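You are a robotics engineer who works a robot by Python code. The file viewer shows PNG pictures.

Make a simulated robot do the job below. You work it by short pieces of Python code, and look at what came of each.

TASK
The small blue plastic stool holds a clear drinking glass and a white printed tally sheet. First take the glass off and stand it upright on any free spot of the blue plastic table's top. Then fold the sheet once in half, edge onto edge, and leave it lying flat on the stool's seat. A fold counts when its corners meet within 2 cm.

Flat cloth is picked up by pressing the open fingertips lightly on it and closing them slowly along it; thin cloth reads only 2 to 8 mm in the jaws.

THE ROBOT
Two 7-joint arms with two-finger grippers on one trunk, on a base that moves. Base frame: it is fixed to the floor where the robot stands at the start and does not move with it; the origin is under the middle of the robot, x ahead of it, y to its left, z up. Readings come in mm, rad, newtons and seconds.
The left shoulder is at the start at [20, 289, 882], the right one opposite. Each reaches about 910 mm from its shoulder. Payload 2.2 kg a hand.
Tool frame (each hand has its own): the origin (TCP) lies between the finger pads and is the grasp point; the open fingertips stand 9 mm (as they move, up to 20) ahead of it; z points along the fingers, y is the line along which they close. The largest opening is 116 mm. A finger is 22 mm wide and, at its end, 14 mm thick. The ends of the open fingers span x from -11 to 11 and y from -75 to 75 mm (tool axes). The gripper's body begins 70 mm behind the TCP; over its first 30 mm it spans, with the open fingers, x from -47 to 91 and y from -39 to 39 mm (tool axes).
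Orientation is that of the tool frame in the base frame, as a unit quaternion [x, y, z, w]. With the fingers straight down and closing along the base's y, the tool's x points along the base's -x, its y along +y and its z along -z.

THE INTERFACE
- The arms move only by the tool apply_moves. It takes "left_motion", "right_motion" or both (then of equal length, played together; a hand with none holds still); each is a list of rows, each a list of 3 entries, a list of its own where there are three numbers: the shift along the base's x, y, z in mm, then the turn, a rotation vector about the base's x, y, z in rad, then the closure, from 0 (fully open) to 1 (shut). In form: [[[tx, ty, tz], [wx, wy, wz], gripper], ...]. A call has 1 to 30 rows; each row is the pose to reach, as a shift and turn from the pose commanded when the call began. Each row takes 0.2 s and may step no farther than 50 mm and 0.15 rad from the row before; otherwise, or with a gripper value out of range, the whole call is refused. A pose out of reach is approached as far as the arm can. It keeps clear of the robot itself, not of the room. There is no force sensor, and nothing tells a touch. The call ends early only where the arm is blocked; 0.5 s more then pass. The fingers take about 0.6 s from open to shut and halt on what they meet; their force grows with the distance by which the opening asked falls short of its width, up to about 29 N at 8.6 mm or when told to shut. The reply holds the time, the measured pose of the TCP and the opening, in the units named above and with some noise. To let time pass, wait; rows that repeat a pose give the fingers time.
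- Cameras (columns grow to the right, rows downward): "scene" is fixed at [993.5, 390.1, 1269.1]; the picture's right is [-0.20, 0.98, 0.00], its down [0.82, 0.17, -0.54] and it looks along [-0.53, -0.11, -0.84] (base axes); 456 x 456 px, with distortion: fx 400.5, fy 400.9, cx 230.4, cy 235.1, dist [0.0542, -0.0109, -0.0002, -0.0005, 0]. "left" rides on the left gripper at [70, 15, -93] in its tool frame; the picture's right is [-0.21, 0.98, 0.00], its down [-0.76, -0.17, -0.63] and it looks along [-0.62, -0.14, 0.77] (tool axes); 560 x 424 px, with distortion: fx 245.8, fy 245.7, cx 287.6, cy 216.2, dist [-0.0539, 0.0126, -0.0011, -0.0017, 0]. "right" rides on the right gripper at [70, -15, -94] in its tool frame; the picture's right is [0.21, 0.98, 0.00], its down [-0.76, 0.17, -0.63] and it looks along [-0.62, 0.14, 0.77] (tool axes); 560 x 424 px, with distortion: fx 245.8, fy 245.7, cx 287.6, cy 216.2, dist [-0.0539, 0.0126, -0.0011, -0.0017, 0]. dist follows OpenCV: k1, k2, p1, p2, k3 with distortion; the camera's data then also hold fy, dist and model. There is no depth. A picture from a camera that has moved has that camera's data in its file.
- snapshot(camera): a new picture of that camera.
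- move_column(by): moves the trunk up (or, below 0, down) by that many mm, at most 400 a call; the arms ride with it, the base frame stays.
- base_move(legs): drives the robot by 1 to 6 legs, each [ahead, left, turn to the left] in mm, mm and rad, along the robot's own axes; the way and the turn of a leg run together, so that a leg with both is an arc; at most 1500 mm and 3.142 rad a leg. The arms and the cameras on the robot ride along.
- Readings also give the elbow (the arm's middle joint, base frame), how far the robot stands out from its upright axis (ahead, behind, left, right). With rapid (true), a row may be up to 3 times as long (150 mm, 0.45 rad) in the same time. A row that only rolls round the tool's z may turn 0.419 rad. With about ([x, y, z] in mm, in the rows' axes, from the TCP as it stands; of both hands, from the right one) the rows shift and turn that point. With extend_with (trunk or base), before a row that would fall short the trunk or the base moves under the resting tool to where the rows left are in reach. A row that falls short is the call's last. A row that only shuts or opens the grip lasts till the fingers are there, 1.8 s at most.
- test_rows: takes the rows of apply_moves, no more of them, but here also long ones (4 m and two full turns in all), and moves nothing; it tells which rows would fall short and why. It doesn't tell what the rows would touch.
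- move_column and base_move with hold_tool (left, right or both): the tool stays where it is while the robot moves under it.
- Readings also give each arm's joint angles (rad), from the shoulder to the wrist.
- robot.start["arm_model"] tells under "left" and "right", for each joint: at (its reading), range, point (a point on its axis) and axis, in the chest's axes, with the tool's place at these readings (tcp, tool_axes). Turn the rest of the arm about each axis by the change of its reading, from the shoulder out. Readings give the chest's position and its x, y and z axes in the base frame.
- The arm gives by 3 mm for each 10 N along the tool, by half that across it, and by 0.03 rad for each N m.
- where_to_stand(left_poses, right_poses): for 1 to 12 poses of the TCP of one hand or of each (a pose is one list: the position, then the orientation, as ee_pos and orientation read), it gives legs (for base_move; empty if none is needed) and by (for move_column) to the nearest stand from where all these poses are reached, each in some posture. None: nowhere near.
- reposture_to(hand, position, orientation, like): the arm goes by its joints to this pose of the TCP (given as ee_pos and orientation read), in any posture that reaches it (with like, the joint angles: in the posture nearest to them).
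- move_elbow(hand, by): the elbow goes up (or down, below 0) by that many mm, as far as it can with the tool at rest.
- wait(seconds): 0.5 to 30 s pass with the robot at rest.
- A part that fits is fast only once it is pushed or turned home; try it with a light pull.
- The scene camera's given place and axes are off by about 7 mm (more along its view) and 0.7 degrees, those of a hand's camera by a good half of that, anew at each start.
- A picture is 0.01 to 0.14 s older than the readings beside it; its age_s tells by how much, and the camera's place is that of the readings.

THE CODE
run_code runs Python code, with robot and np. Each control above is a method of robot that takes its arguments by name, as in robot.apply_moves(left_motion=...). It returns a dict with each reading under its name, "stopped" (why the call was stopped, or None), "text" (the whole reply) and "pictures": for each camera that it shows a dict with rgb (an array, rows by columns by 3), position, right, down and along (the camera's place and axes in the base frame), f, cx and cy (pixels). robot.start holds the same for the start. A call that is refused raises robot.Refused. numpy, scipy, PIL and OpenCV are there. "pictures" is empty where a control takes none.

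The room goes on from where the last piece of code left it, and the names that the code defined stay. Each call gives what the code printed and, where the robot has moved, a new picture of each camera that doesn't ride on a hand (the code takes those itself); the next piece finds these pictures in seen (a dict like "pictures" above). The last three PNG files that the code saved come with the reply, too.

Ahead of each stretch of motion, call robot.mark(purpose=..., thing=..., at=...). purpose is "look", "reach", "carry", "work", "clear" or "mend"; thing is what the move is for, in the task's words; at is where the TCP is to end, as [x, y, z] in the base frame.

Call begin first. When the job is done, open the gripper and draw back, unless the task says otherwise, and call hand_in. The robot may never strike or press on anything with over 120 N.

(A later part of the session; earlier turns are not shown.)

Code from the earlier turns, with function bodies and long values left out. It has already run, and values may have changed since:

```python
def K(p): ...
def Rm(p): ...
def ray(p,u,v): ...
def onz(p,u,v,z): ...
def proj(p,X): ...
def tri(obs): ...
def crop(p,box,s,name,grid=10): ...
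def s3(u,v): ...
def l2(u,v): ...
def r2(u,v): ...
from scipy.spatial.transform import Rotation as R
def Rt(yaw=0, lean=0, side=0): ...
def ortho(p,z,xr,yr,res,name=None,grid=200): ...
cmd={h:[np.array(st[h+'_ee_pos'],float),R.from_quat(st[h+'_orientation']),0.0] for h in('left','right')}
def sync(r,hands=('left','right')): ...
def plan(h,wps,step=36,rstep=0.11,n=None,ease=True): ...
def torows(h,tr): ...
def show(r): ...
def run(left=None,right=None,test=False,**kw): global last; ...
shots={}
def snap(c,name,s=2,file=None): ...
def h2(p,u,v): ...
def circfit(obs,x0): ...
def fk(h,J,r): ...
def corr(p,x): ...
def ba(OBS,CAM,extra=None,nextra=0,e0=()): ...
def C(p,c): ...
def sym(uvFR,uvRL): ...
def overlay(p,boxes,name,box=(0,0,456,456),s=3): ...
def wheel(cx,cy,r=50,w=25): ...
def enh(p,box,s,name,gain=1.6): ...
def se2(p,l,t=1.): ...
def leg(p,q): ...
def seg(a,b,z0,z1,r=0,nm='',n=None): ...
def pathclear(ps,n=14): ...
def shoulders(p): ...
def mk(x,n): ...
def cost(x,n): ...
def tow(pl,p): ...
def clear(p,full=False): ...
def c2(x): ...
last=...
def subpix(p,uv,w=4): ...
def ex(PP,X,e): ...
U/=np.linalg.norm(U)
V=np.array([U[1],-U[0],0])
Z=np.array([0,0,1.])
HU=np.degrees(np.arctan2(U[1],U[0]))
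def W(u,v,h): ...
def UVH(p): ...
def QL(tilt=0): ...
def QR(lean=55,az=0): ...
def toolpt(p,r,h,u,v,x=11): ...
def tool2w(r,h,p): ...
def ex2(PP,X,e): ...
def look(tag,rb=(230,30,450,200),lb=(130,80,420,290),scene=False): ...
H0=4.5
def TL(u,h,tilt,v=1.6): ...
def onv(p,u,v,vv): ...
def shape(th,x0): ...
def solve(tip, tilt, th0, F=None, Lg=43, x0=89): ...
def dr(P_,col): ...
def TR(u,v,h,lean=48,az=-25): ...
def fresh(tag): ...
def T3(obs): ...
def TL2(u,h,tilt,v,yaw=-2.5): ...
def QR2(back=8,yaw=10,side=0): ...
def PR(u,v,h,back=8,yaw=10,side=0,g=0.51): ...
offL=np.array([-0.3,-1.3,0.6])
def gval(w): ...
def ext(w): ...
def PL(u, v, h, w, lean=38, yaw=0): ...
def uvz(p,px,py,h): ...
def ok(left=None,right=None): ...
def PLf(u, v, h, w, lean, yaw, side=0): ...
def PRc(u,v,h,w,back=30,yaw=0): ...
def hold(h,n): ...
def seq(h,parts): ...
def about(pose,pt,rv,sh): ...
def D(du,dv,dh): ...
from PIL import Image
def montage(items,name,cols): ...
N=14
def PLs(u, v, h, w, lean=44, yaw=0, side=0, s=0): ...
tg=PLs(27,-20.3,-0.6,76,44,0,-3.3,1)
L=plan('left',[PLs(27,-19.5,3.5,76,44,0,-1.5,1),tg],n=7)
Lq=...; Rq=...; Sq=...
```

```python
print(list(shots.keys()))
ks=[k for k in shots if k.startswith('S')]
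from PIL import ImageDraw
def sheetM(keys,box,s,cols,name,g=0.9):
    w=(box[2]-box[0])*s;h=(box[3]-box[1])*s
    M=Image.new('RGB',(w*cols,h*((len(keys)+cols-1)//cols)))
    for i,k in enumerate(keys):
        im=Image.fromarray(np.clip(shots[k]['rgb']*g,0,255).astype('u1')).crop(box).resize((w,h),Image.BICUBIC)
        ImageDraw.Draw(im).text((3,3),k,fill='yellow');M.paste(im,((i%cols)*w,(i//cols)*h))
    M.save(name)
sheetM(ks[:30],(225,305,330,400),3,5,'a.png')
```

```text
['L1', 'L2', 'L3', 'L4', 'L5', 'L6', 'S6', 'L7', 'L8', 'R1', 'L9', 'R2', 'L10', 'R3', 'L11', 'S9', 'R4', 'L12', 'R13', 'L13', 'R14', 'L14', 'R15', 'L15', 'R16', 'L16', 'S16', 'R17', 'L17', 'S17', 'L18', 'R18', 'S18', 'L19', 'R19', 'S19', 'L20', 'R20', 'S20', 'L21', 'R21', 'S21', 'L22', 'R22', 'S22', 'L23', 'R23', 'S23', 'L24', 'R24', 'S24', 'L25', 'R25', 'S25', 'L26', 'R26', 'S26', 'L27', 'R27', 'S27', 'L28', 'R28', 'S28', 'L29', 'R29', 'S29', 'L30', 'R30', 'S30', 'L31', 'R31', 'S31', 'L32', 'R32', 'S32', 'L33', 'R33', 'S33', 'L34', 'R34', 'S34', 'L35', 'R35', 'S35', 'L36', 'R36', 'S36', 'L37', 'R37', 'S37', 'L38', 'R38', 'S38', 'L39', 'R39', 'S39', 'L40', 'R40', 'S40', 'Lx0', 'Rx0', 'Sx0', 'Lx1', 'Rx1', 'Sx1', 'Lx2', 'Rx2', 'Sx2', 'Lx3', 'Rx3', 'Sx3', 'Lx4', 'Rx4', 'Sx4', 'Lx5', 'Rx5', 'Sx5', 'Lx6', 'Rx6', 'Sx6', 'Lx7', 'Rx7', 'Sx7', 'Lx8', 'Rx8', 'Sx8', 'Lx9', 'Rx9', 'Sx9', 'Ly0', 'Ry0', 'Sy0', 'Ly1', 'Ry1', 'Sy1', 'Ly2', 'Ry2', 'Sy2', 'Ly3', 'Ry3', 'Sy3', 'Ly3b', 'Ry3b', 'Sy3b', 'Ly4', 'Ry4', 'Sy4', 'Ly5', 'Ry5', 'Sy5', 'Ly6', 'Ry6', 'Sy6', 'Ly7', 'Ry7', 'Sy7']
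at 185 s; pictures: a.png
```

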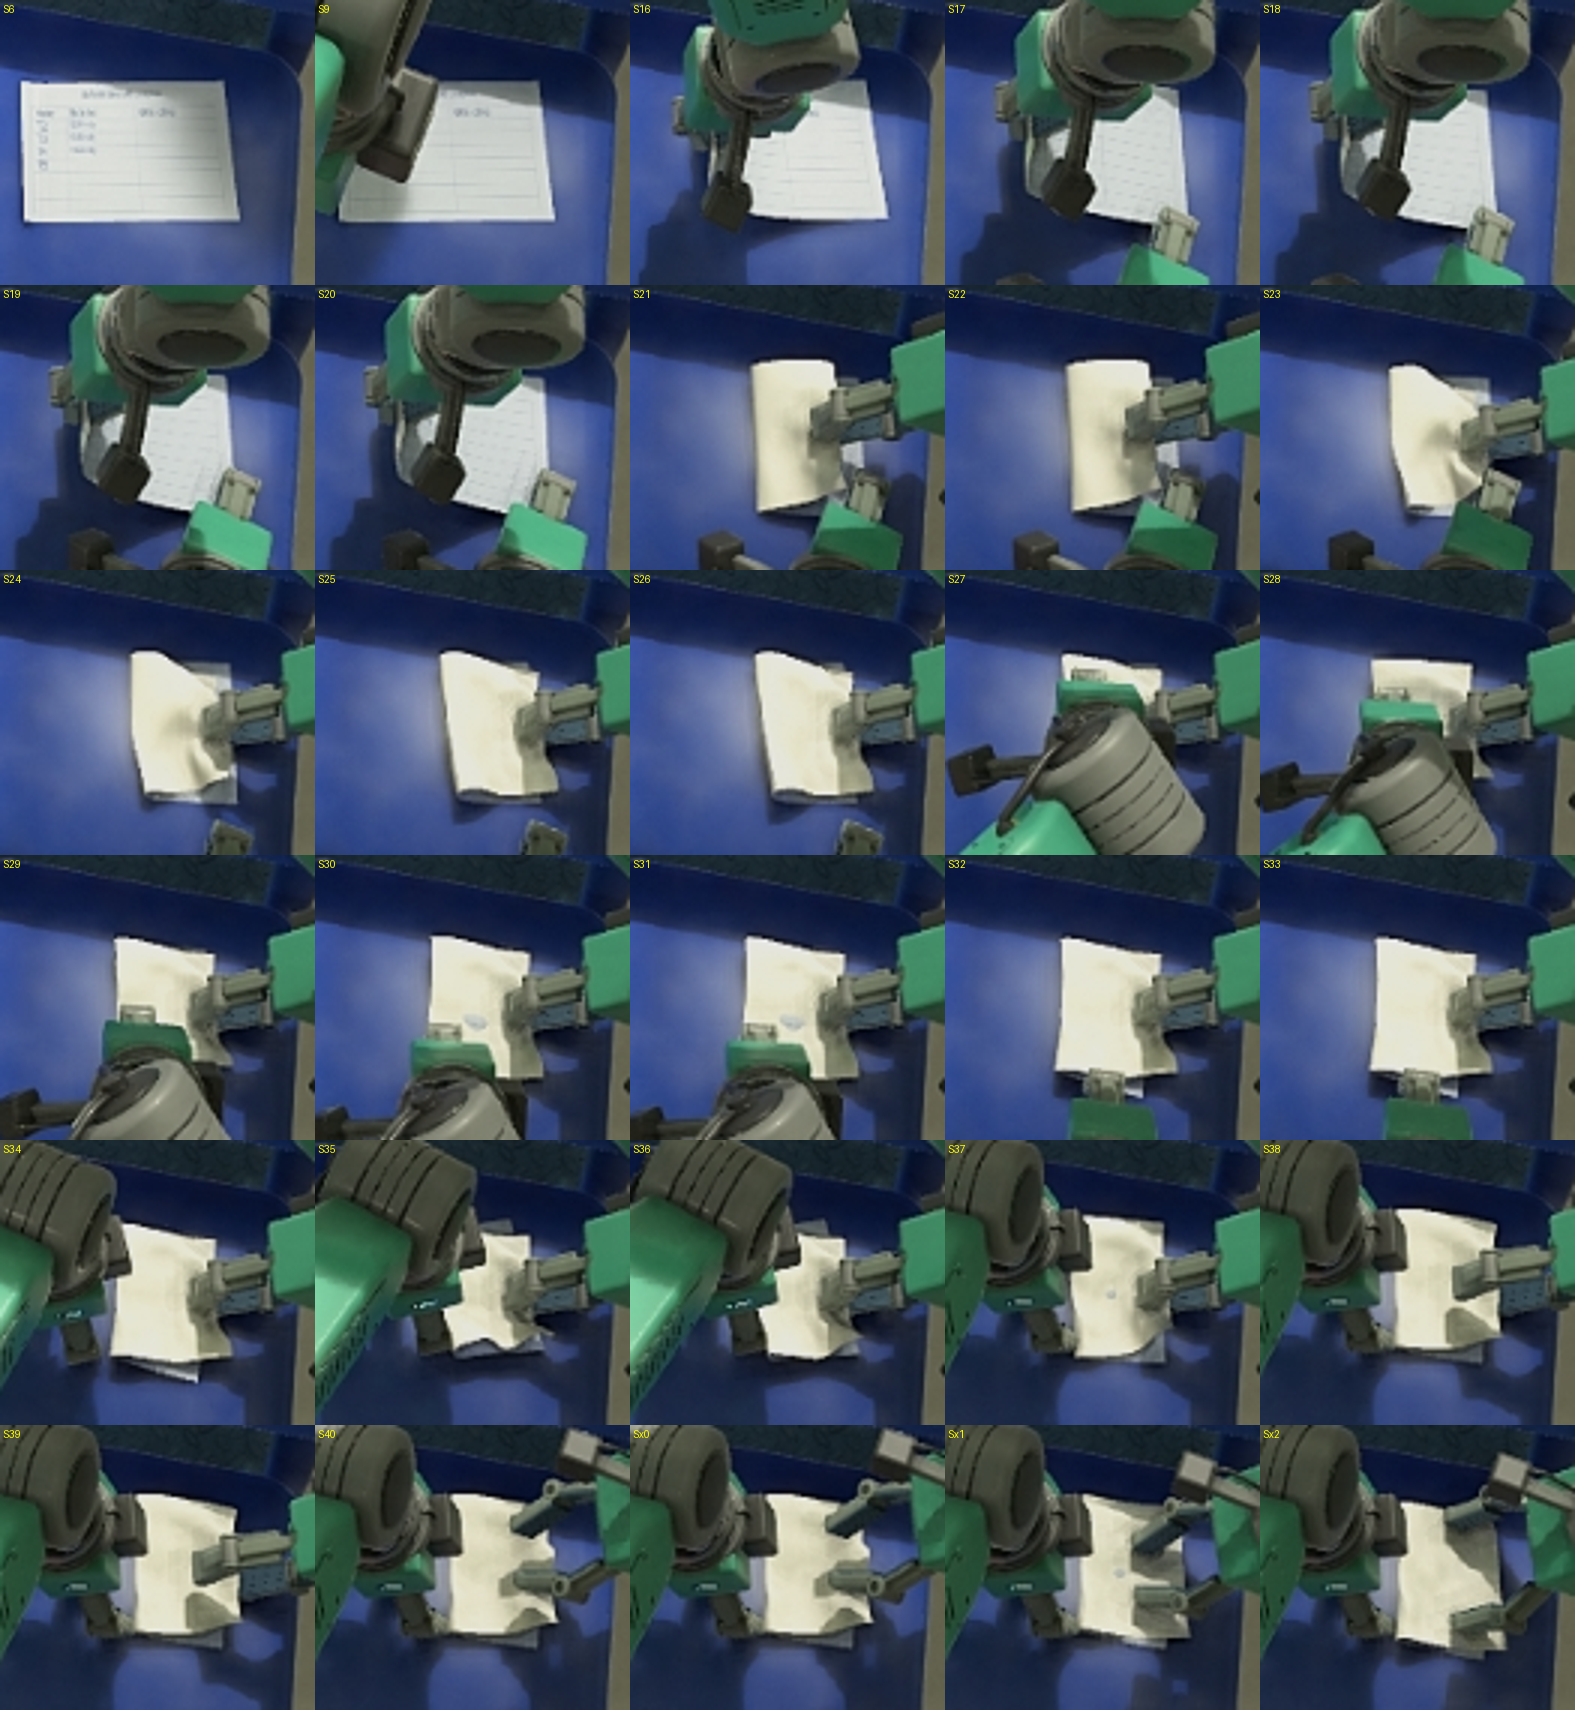

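```python
print('fold near',T3([(Lq,344,72.5),(Sq,250.5,342.3)]),'corner',T3([(Lq,319.5,209.5),(Sq,282.3,348.3)]))
tg=PRc(-22,1,7,3,32,0)
robot.mark(purpose="work",thing="tally sheet",at=tg[0].round(0).tolist())
Rr=plan('right',[PRc(-31,59,14,3,30,0),PRc(-24,35,30,3,31,0),PRc(-13,6,31,3,32,0),PRc(-11,1,22,3,32,0)],step=15)
sv=list(cmd['right']);cmd['right']=list(Rr[-1])
Rr+=plan('right',[PRc(-14,1,13,3,32,0),tg],n=5);cmd['right']=sv
print(ok(right=Rr),len(Rr))
if ok(right=Rr)=='OK':
    r=run(right=Rr)
    print('defl',np.array(r['left_ee_pos'])-cmd['left'][0],np.array(r['right_ee_pos'])-cmd['right'][0])
    Lq,Rq,Sq=fresh('y8')
    enh(Sq,(235,325,315,400),12,'a.png',0.9)
    enh(Rq,(60,60,400,320),3,'b.png',1.1)
    enh(Lq,(130,40,470,310),3,'c.png',1.0)
```

```text
fold near (array([-36.7, -23. ,  15.9]), [0.2, 0.2]) corner (array([33.1, -0.8, 37. ]), [1.9, 1.9])
OK 13
t 187.6 stopped None
  left [726.4, 449.9, 382.6] [0.72, -0.583, 0.311, 0.211] open 76.6 cmd [725.9 451.4 381.1] J [1.44, 0.024, 0.162, 0.836, 0.183, -1.302, 0.297] elbow [614.4, 377.1, 779.2]
  right [721.8, 395.7, 390.2] [0.753, -0.598, -0.214, -0.172] open 3.3 cmd [722.4 394.9 389.3] J [1.11, -0.274, 1.148, 1.253, 0.597, 1.089, -1.604] elbow [1054.3, 236.2, 694.1]
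  base [826.7, -47.2, 1.381] trunk [-3.0, 487.0] out [658.0, 294.0, 352.0, 358.0]
defl [ 0.51045819 -1.50268836  1.47684461] [-0.61302282  0.77906671  0.9133844 ]
at 188 s; pictures: scene, a.png, b.png, c.png
```

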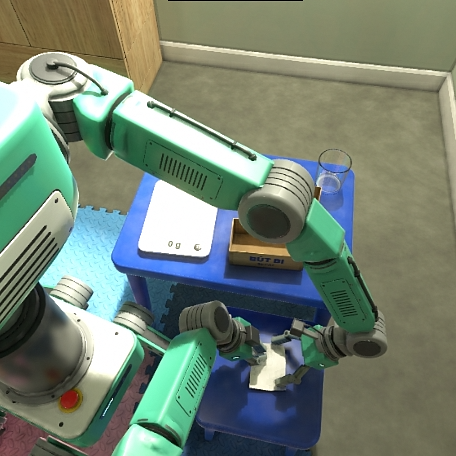

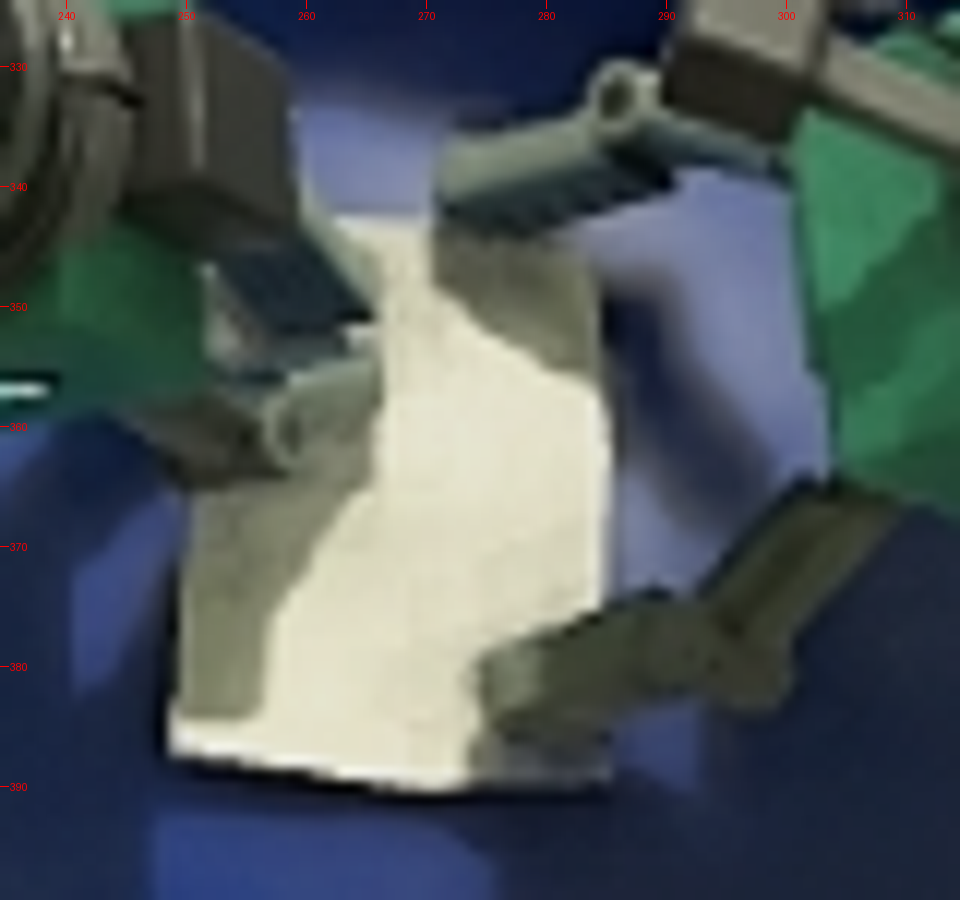

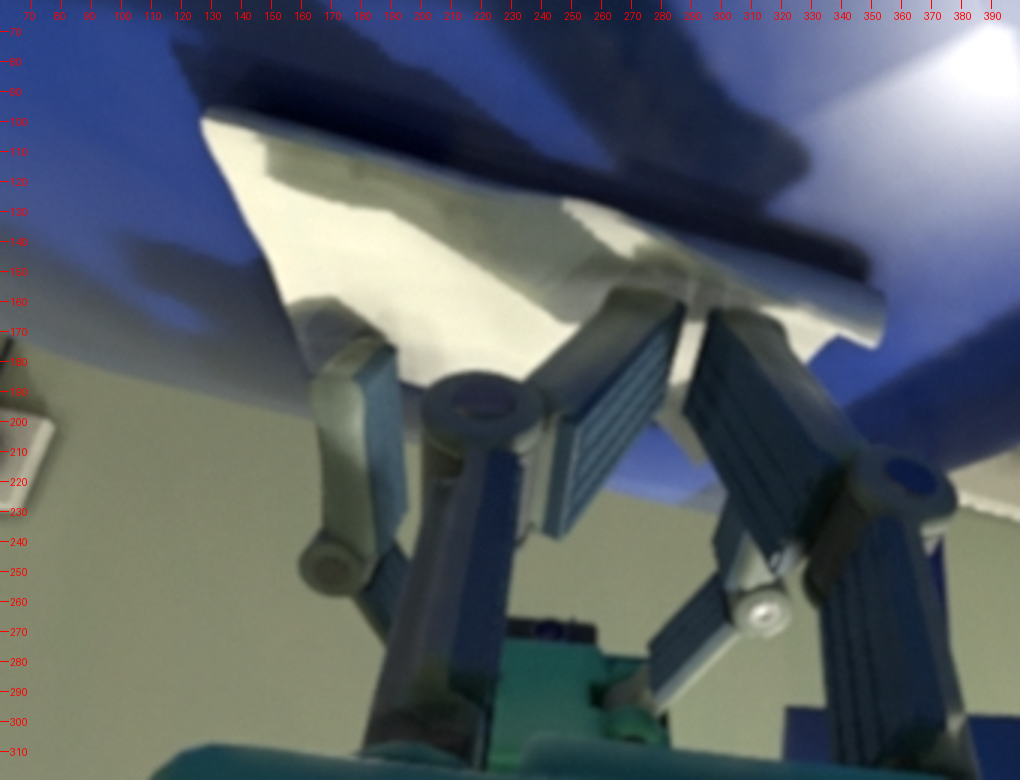

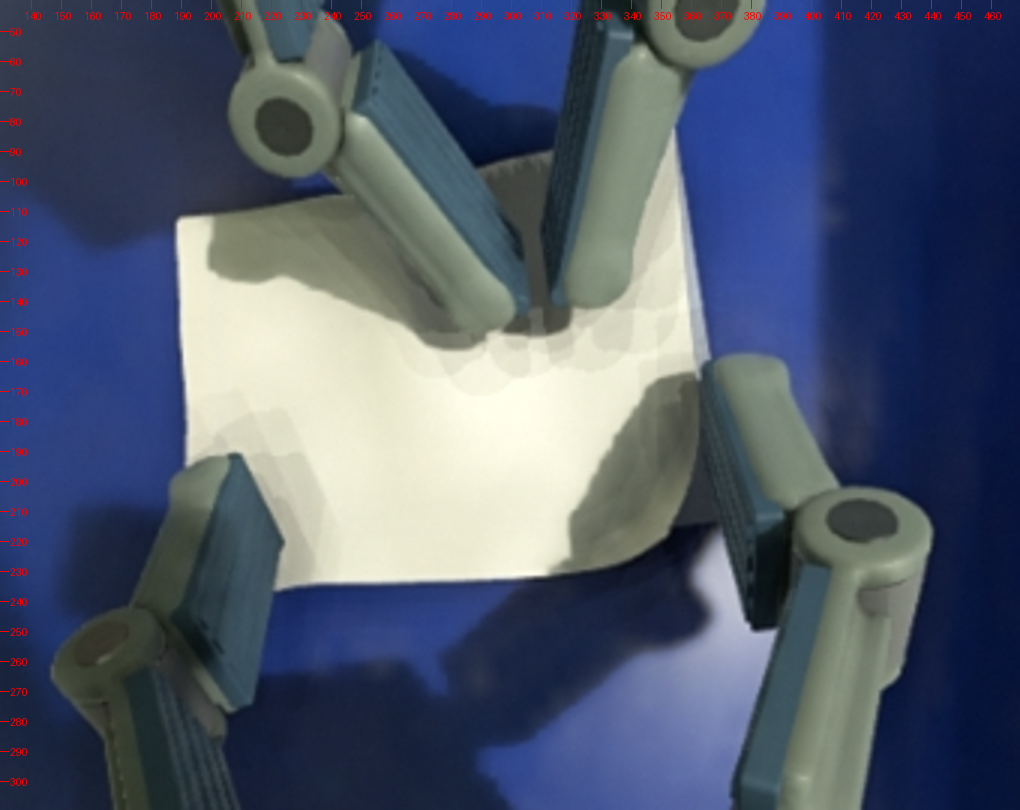

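```python
print('top edge',[uvz(Lq,px,py,4) for px,py in((221,236),(245,233.5),(280,233),(310,232),(330,229))])
print('top near corner',T3([(Lq,352,219),(Rq,292,214)]))
print('fold far',T3([(Lq,188.3,112.5),(Rq,127,99),(Sq,248.3,387.3)]))
print('fold near',[uvz(Rq,354,160,h) for h in(4,8,12)],[uvz(Rq,351,175,h) for h in(8,12,16)])
print('top far',uvz(Sq,285.3,389.3,4),uvz(Sq,285.3,389.3,10))
print('top near side',[uvz(Lq,px,py,h) for px,py,h in((361.5,165,5),(358,130,7))])
print('low near side',[uvz(Lq,px,py,h) for px,py,h in((365.5,157,1),(360,120,2))])
print('low edge',[uvz(Lq,px,py,1) for px,py in((354,215.5),(368,213.5))])
print('R tips',[UVH(tool2w(last,'right',[x,0,ext(3)-.5]))-[0,0,H0] for x in(10.5,-10.5)])
enh(Rq,(220,110,380,230),6,'a.png',1.1)
enh(Lq,(280,70,400,250),5,'b.png',1.0)
```

```text
top edge [array([36.9, 63.4,  4. ]), array([37.7, 47.9,  4. ]), array([40.7, 26.8,  4. ]), array([42.8,  9.7,  4. ]), array([42.9, -1.5,  4. ])]
top near corner (array([ 39.8, -13.3,  13.4]), [0.3, 0.3])
fold far (array([-44. ,  72.2,   8.6]), [1.2, 1.0, 1.2])
fold near [array([-29.1, -29. ,   4. ]), array([-34.8, -26.4,   8. ]), array([-40.4, -23.7,  12. ])] [array([-21.2, -31.1,   8. ]), array([-27.7, -28.2,  12. ]), array([-34.2, -25.3,  16. ])]
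top far [34.6 76.1  4. ] [33.8 77.4 10. ]
top near side [array([ 11.3, -24.1,   5. ]), array([ -7.7, -25.5,   7. ])]
low near side [array([  6.2, -27.5,   1. ]), array([-15.2, -28.4,   2. ])]
low edge [array([ 37.5, -15.7,   1. ]), array([ 37.7, -23.3,   1. ])]
R tips [array([-21.1,   0.6,   7.9]), array([-3.3,  0.6, 19. ])]
at 188 s; pictures: a.png, b.png
```

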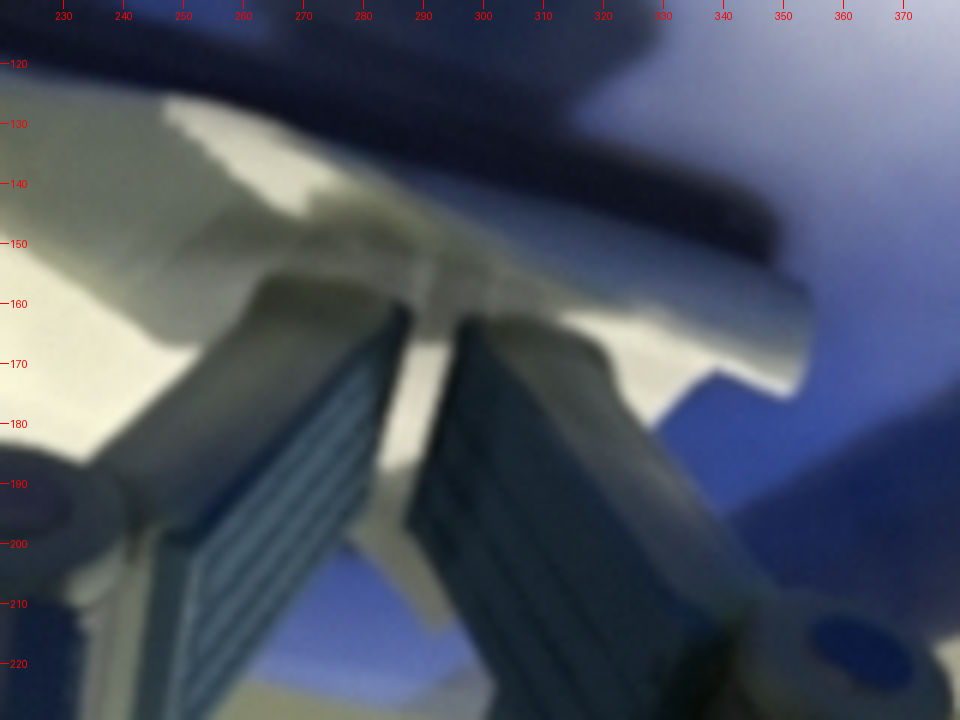

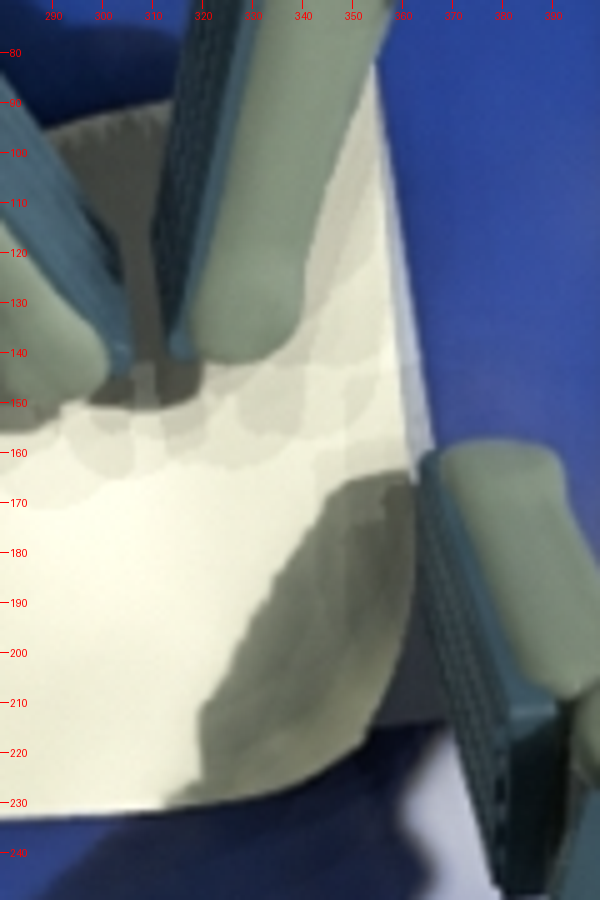

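```python
tg=PRc(-27,1,0,3,30,0)
robot.mark(purpose="work",thing="tally sheet",at=tg[0].round(0).tolist())
Rr=plan('right',[PRc(-25.5,1,4,3,31,0),tg],n=6)
print(ok(right=Rr),len(Rr))
if ok(right=Rr)=='OK':
    r=run(right=Rr)
    print('defl',np.array(r['left_ee_pos'])-cmd['left'][0],np.array(r['right_ee_pos'])-cmd['right'][0])
    Lq,Rq,Sq=fresh('y9')
    enh(Sq,(235,325,315,400),12,'a.png',0.9)
    enh(Rq,(60,60,400,320),3,'b.png',1.1)
    enh(Lq,(130,40,470,310),3,'c.png',1.0)
```

```text
OK 6
t 189.0 stopped None
  left [726.5, 449.8, 382.6] [0.72, -0.583, 0.311, 0.211] open 76.6 cmd [725.9 451.4 381.1] J [1.44, 0.024, 0.162, 0.834, 0.183, -1.302, 0.297] elbow [614.4, 377.1, 779.2]
  right [722.1, 391.6, 383.4] [0.758, -0.598, -0.202, -0.163] open 3.3 cmd [723.4 390.8 382.3] J [1.105, -0.276, 1.148, 1.243, 0.63, 1.086, -1.625] elbow [1049.2, 235.5, 695.4]
  base [826.7, -47.1, 1.381] trunk [-3.0, 487.0] out [658.0, 294.0, 352.0, 358.0]
defl [ 0.61045819 -1.60268836  1.47684461] [-1.27875756  0.84272315  1.104844  ]
at 189 s; pictures: scene, a.png, b.png, c.png
```

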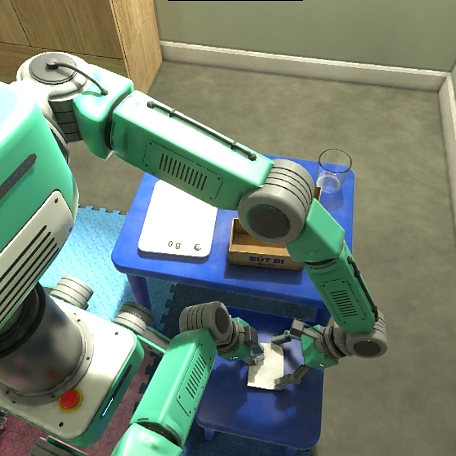

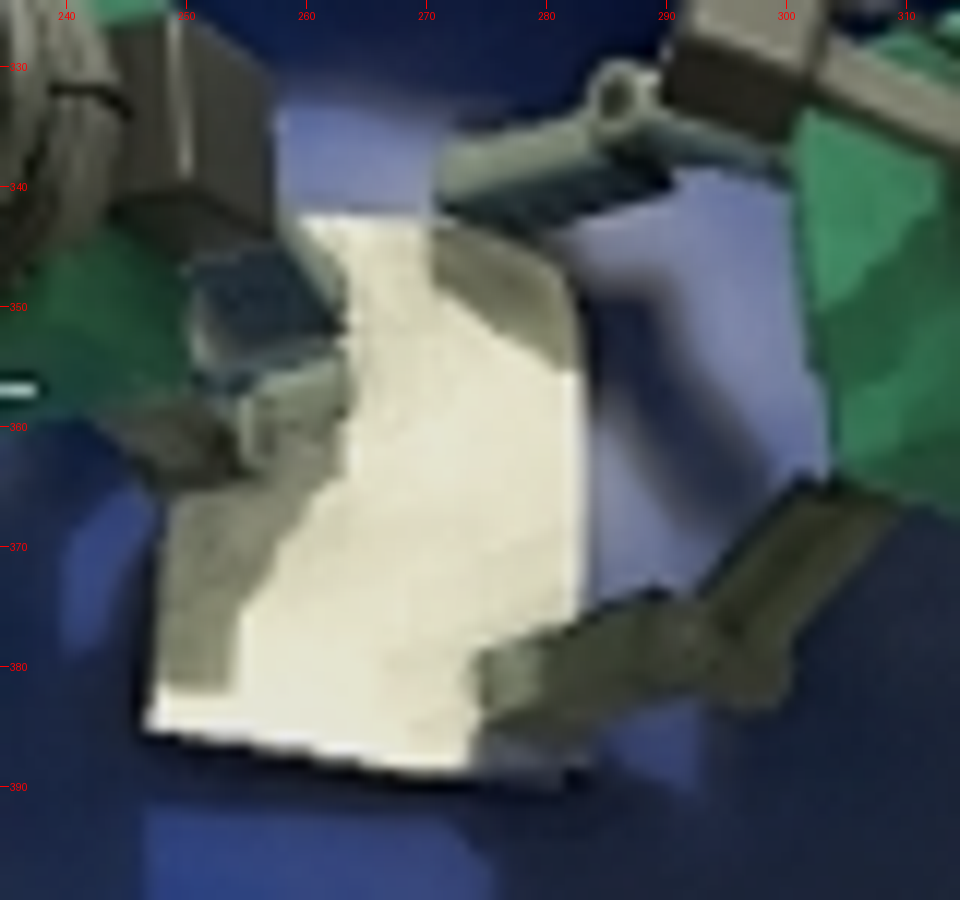

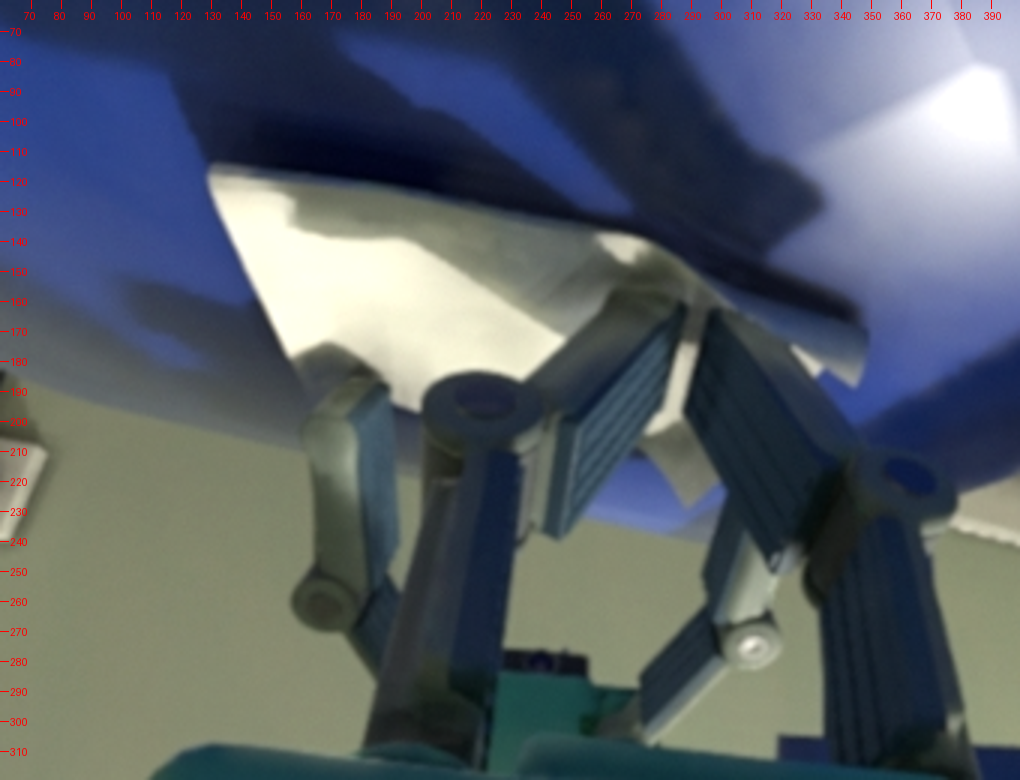

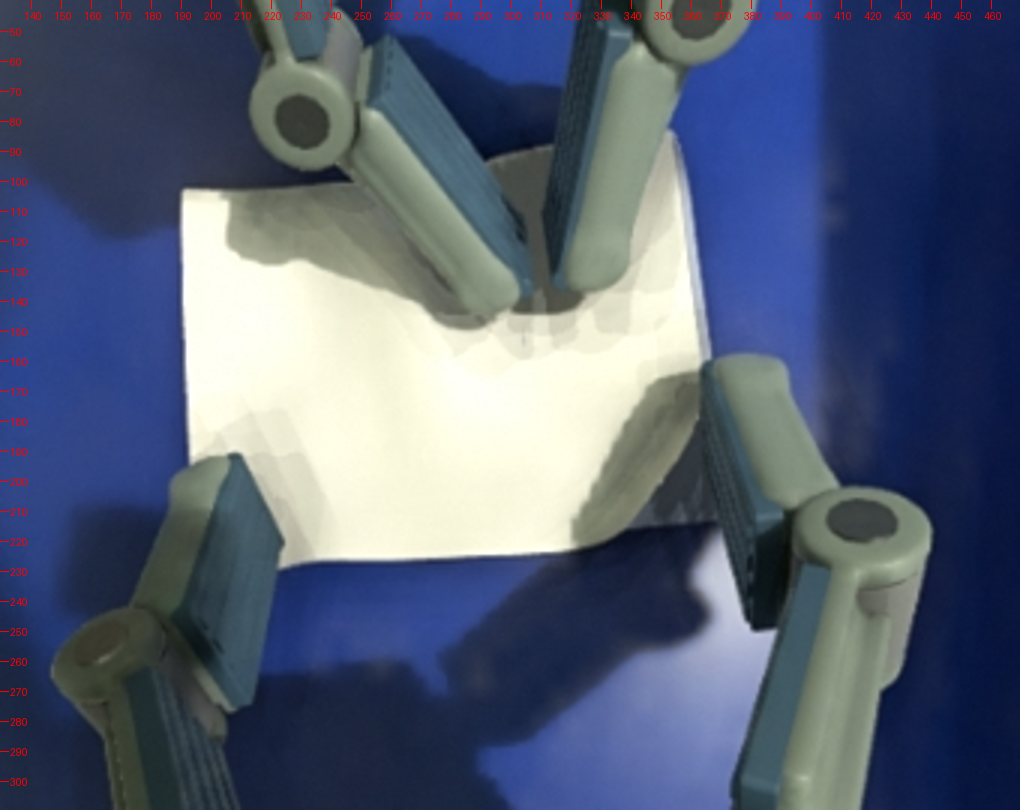

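```python
print('top edge',[uvz(Lq,px,py,4) for px,py in((223,229),(245,226.5),(280,226),(310,224),(325,222))])
for c in((339,213),(343,207),(347,202)): print('top near corner',c,T3([(Lq,*c),(Rq,289,228)]))
print('fold far',T3([(Lq,190,102.5),(Rq,129,117),(Sq,246.3,385.3)]))
print('fold near',T3([(Lq,353,83),(Rq,346,186)]),[uvz(Rq,348,168,h) for h in(2,5,8)])
print('top far',uvz(Sq,283,388,4))
print('low edge',[uvz(Lq,px,py,1) for px,py in((341,216),(368,213.5))])
print('R tips',[UVH(tool2w(last,'right',[x,0,ext(3)-.5]))-[0,0,H0] for x in(10.5,-10.5)])
enh(Rq,(220,110,380,240),6,'a.png',1.1)
enh(Lq,(280,70,400,250),5,'b.png',1.0)
```

```text
top edge [array([32.8, 61.6,  4. ]), array([33.5, 47.4,  4. ]), array([36.6, 26.3,  4. ]), array([38.2,  9.1,  4. ]), array([38.5,  0.7,  4. ])]
top near corner (339, 213) (array([35.5, -9.7, 17.5]), [2.2, 2.2])
top near corner (343, 207) (array([ 33.2, -10.7,  18.2]), [0.8, 0.8])
top near corner (347, 202) (array([ 31.3, -11.8,  18.8]), [0.5, 0.5])
fold far (array([-48.2,  69. ,  11.8]), [1.0, 0.7, 1.1])
fold near (array([-31.3, -26.5,  13.3]), [0.3, 0.3]) [array([-30.3, -27.5,   2. ]), array([-34.6, -25.6,   5. ]), array([-39. , -23.7,   8. ])]
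top far [29.9 73.4  4. ]
low edge [array([36.4, -8.5,  1. ]), array([ 37.5, -23.2,   1. ])]
R tips [array([-25.9,   0.1,   1.1]), array([-7.7, -0.1, 11.6])]
at 189 s; pictures: a.png, b.png
```

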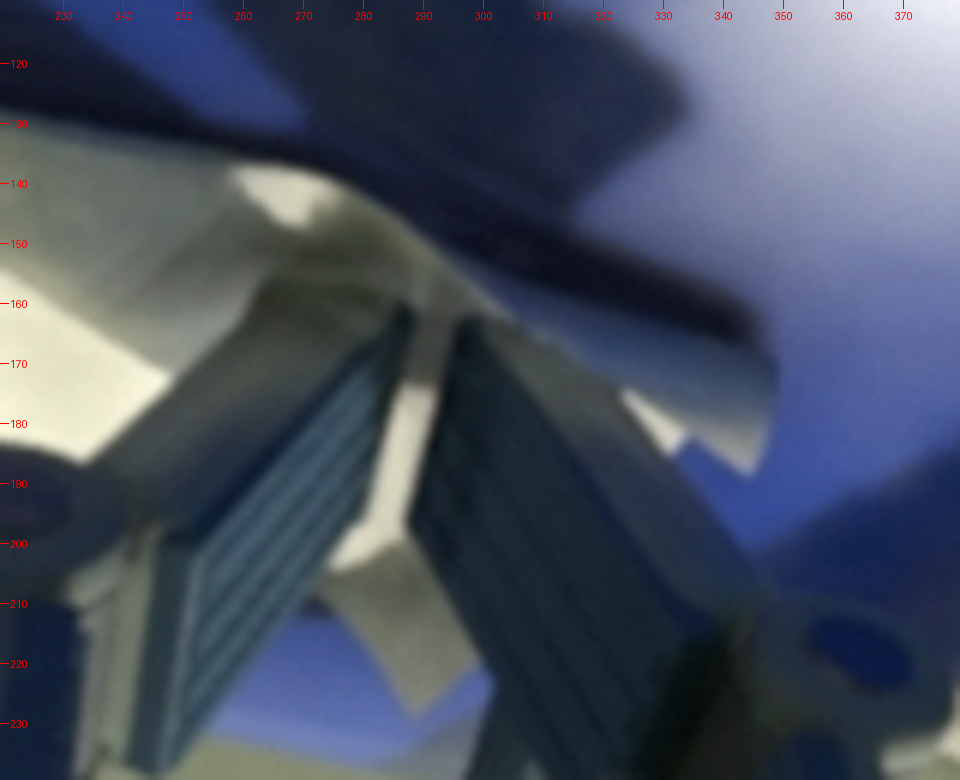

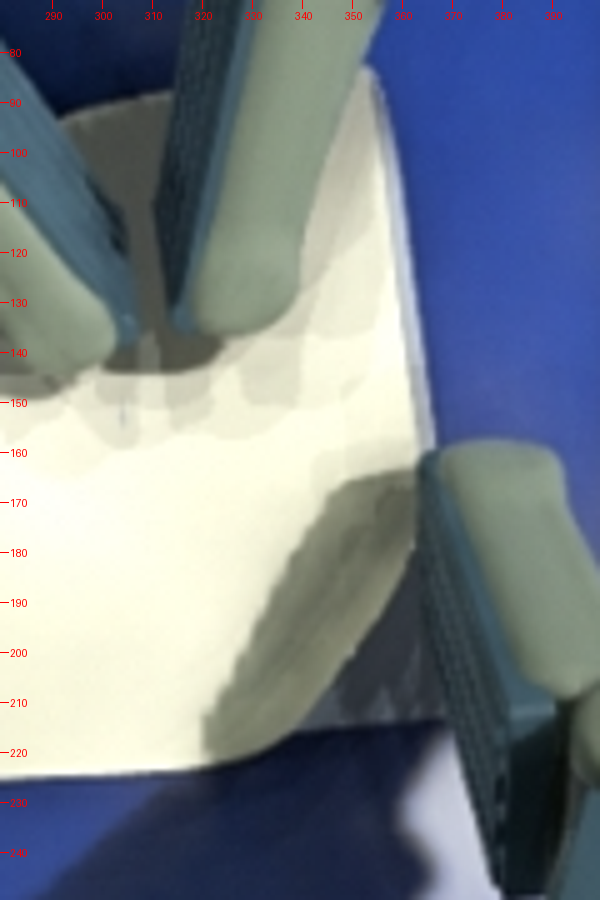

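```python
tg=PLs(32,-17,0.3,80,44,-4,0,1)
robot.mark(purpose="work",thing="tally sheet",at=tg[0].round(0).tolist())
L=plan('left',[PLs(28,-22,12,76,44,0,-2,1),PLs(27,-19,27,74,44,-1,0,1),PLs(22,0,28,62,44,-3,0,1),PLs(22,2,14,62,44,-4,0,1),PLs(23,1,5,62,44,-4,0,1)],step=13)
N=5
for k in range(1,N+2):
    f=min(1,(k-1)/N)
    p=PLs(23+9*f,1-18*f,5-2*f,62+18*f,44,-4,0,1); L.append((p[0],p[1],gval(62+18*min(1,k/N))))
L+=[PLs(32,-17,1.5,80,44,-4,0,1),tg]
print(ok(left=L),len(L))
if ok(left=L)=='OK':
    r=run(left=L)
    print('defl',np.array(r['left_ee_pos'])-cmd['left'][0],np.array(r['right_ee_pos'])-cmd['right'][0])
    Lq,Rq,Sq=fresh('z0')
    print('tips',[UVH(tool2w(last,'left',[-10.5,s*40,ext(80)-.5]))-[0,0,H0] for s in(-1,1)])
    enh(Sq,(235,325,315,400),12,'a.png',0.9)
    enh(Rq,(60,60,400,320),3,'b.png',1.1)
    enh(Lq,(130,40,470,310),3,'c.png',1.0)
```

```text
OK 15
t 192.3 stopped None
  left [732.3, 452.5, 380.2] [0.706, -0.6, 0.287, 0.242] open 81.1 cmd [731.9 454.6 379.4] J [1.393, -0.03, 0.134, 0.716, 0.145, -1.393, 0.326] elbow [632.8, 366.3, 764.2]
  right [722.4, 391.5, 383.2] [0.758, -0.598, -0.202, -0.163] open 3.3 cmd [723.4 390.8 382.3] J [1.105, -0.276, 1.148, 1.243, 0.632, 1.086, -1.627] elbow [1049.2, 235.5, 695.4]
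  base [826.7, -47.1, 1.381] trunk [-3.0, 487.0] out [667.0, 294.0, 349.0, 358.0]
defl [ 0.42648067 -2.08096288  0.80808914] [-0.97875756  0.74272315  0.904844  ]
tips [array([25.7, 63.4,  0.6]), array([ 30.8, -16.4,   0.4])]
at 192 s; pictures: scene, a.png, b.png, c.png
```

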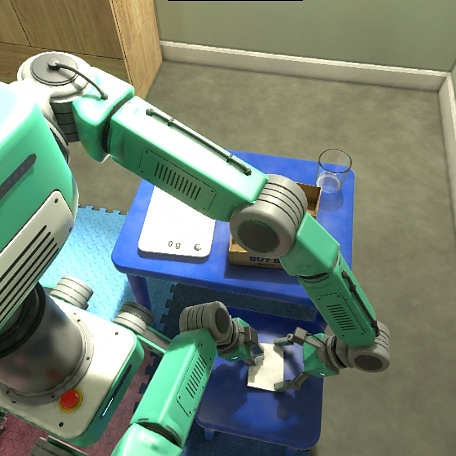

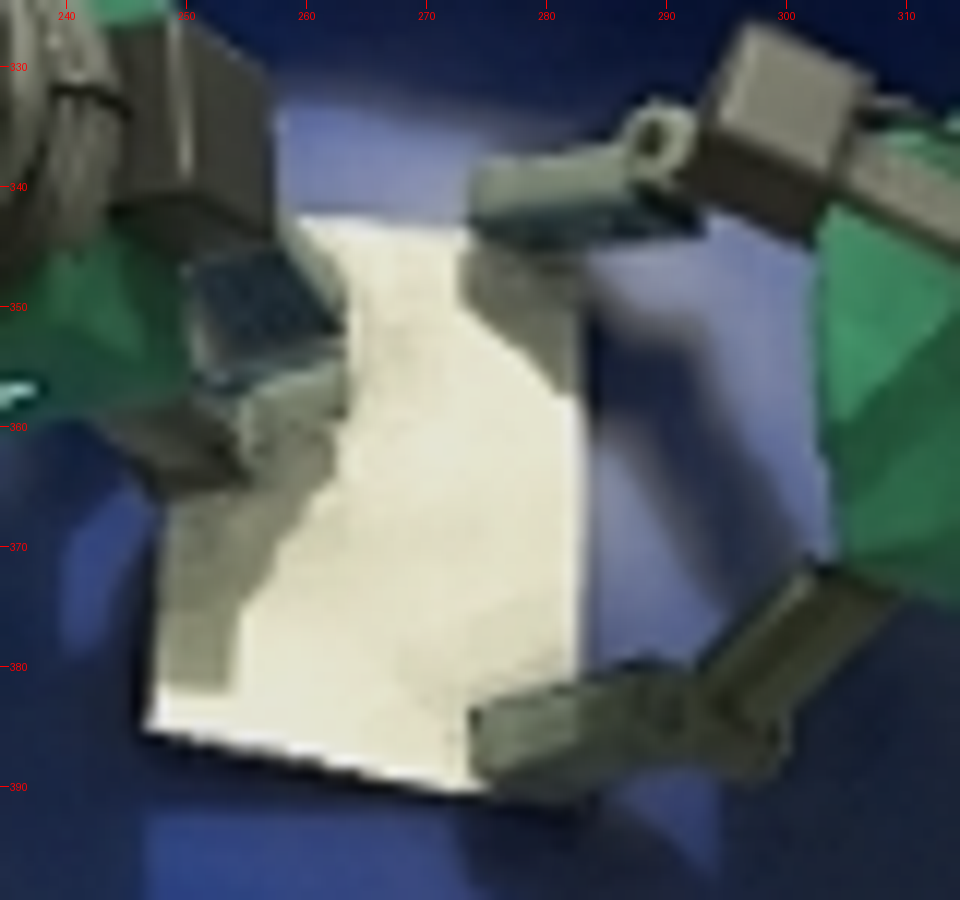

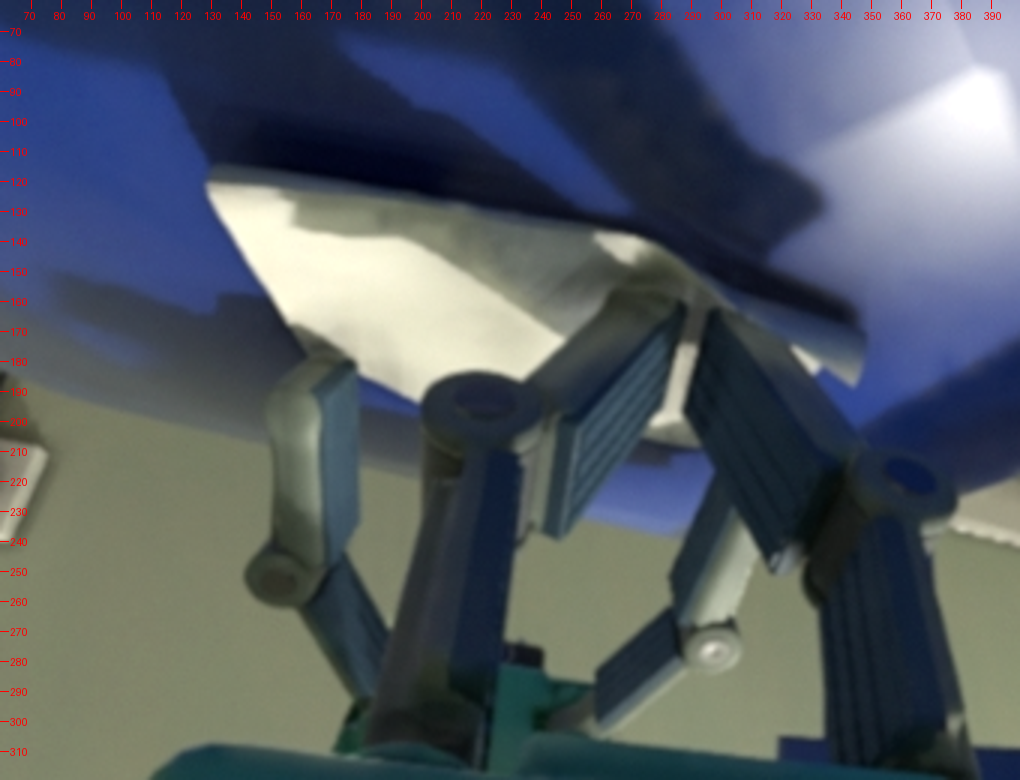

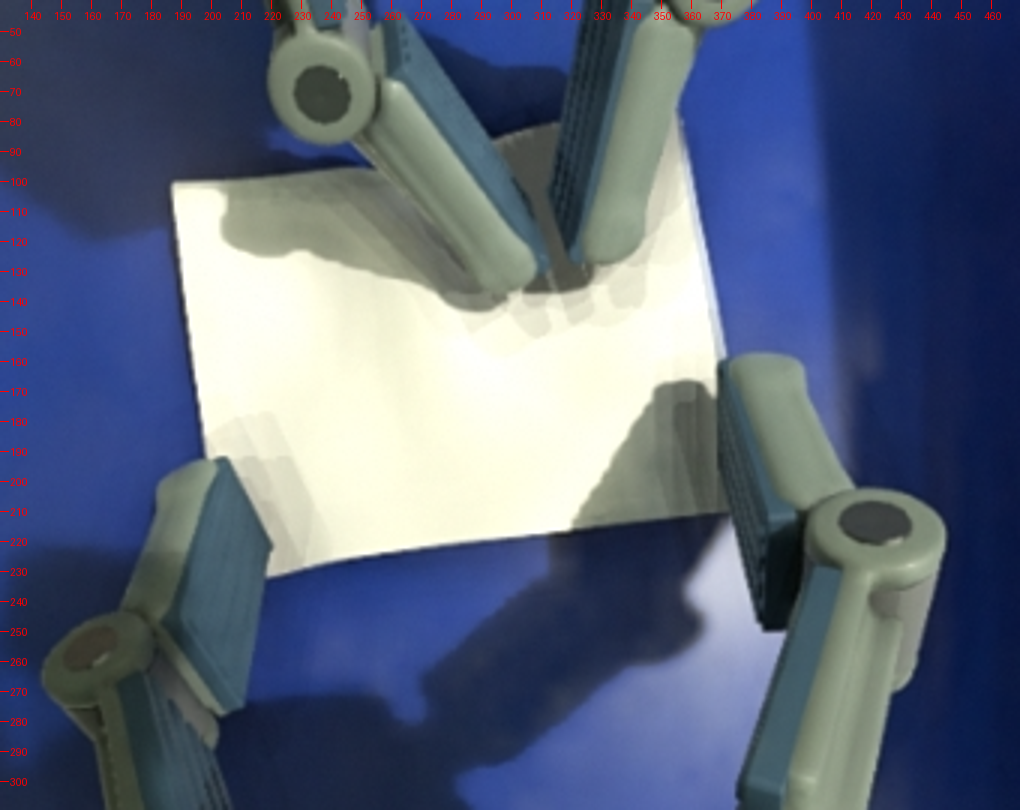

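```python
tg=PRc(-39,20,-1.2,72,28,-4.5)
robot.mark(purpose="work",thing="tally sheet",at=tg[0].round(0).tolist())
Rr=seq('right',[([PRc(-25,2,10,3,30,0),PRc(-22,12,20,40,30,-2),PRc(-20,21,21,72,30,-4.5)],dict(n=6)),([PRc(-20,21.5,16,72,30,-4.5),PRc(-24,21,7,72,30,-4.5),PRc(-33,20.5,4,72,29,-4.5),PRc(-38.5,20,2,72,28,-4.5),tg],dict(n=11))])
L=[PLs(32,-17,-1.2,80,44,-4,0,1)]
print(ok(left=L,right=Rr),len(Rr))
if ok(left=L,right=Rr)=='OK':
    r=run(left=L,right=Rr)
    print('defl',np.array(r['left_ee_pos'])-cmd['left'][0],np.array(r['right_ee_pos'])-cmd['right'][0])
    Lq,Rq,Sq=fresh('z1')
    print('R tips',[UVH(tool2w(last,'right',[10.5,s*36,ext(72)-.5]))-[0,0,H0] for s in(-1,1)])
    enh(Sq,(235,325,315,400),12,'a.png',0.9)
    enh(Rq,(110,60,450,320),3,'b.png',1.1)
    enh(Lq,(130,40,470,310),3,'c.png',1.0)
```

```text
OK 17
t 195.8 stopped None
  left [732.2, 451.7, 381.1] [0.707, -0.598, 0.288, 0.246] open 80.5 cmd [731.9 454.6 377.9] J [1.388, -0.03, 0.134, 0.709, 0.147, -1.4, 0.333] elbow [631.6, 368.6, 763.1]
  right [742.9, 387.9, 382.2] [0.733, -0.635, -0.185, -0.16] open 71.9 cmd [744.4 384.8 379.8] J [1.101, -0.234, 1.169, 1.283, 0.646, 1.138, -1.573] elbow [1063.0, 234.7, 689.6]
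  base [826.7, -47.1, 1.381] trunk [-3.0, 487.0] out [667.0, 294.0, 349.0, 357.0]
defl [ 0.32648067 -2.88096288  3.20808914] [-1.49649078  3.13302143  2.42840174]
R tips [array([-38.6,  55.1,   1.2]), array([-32.5, -16.6,   1.2])]
at 196 s; pictures: scene, a.png, b.png, c.png
```

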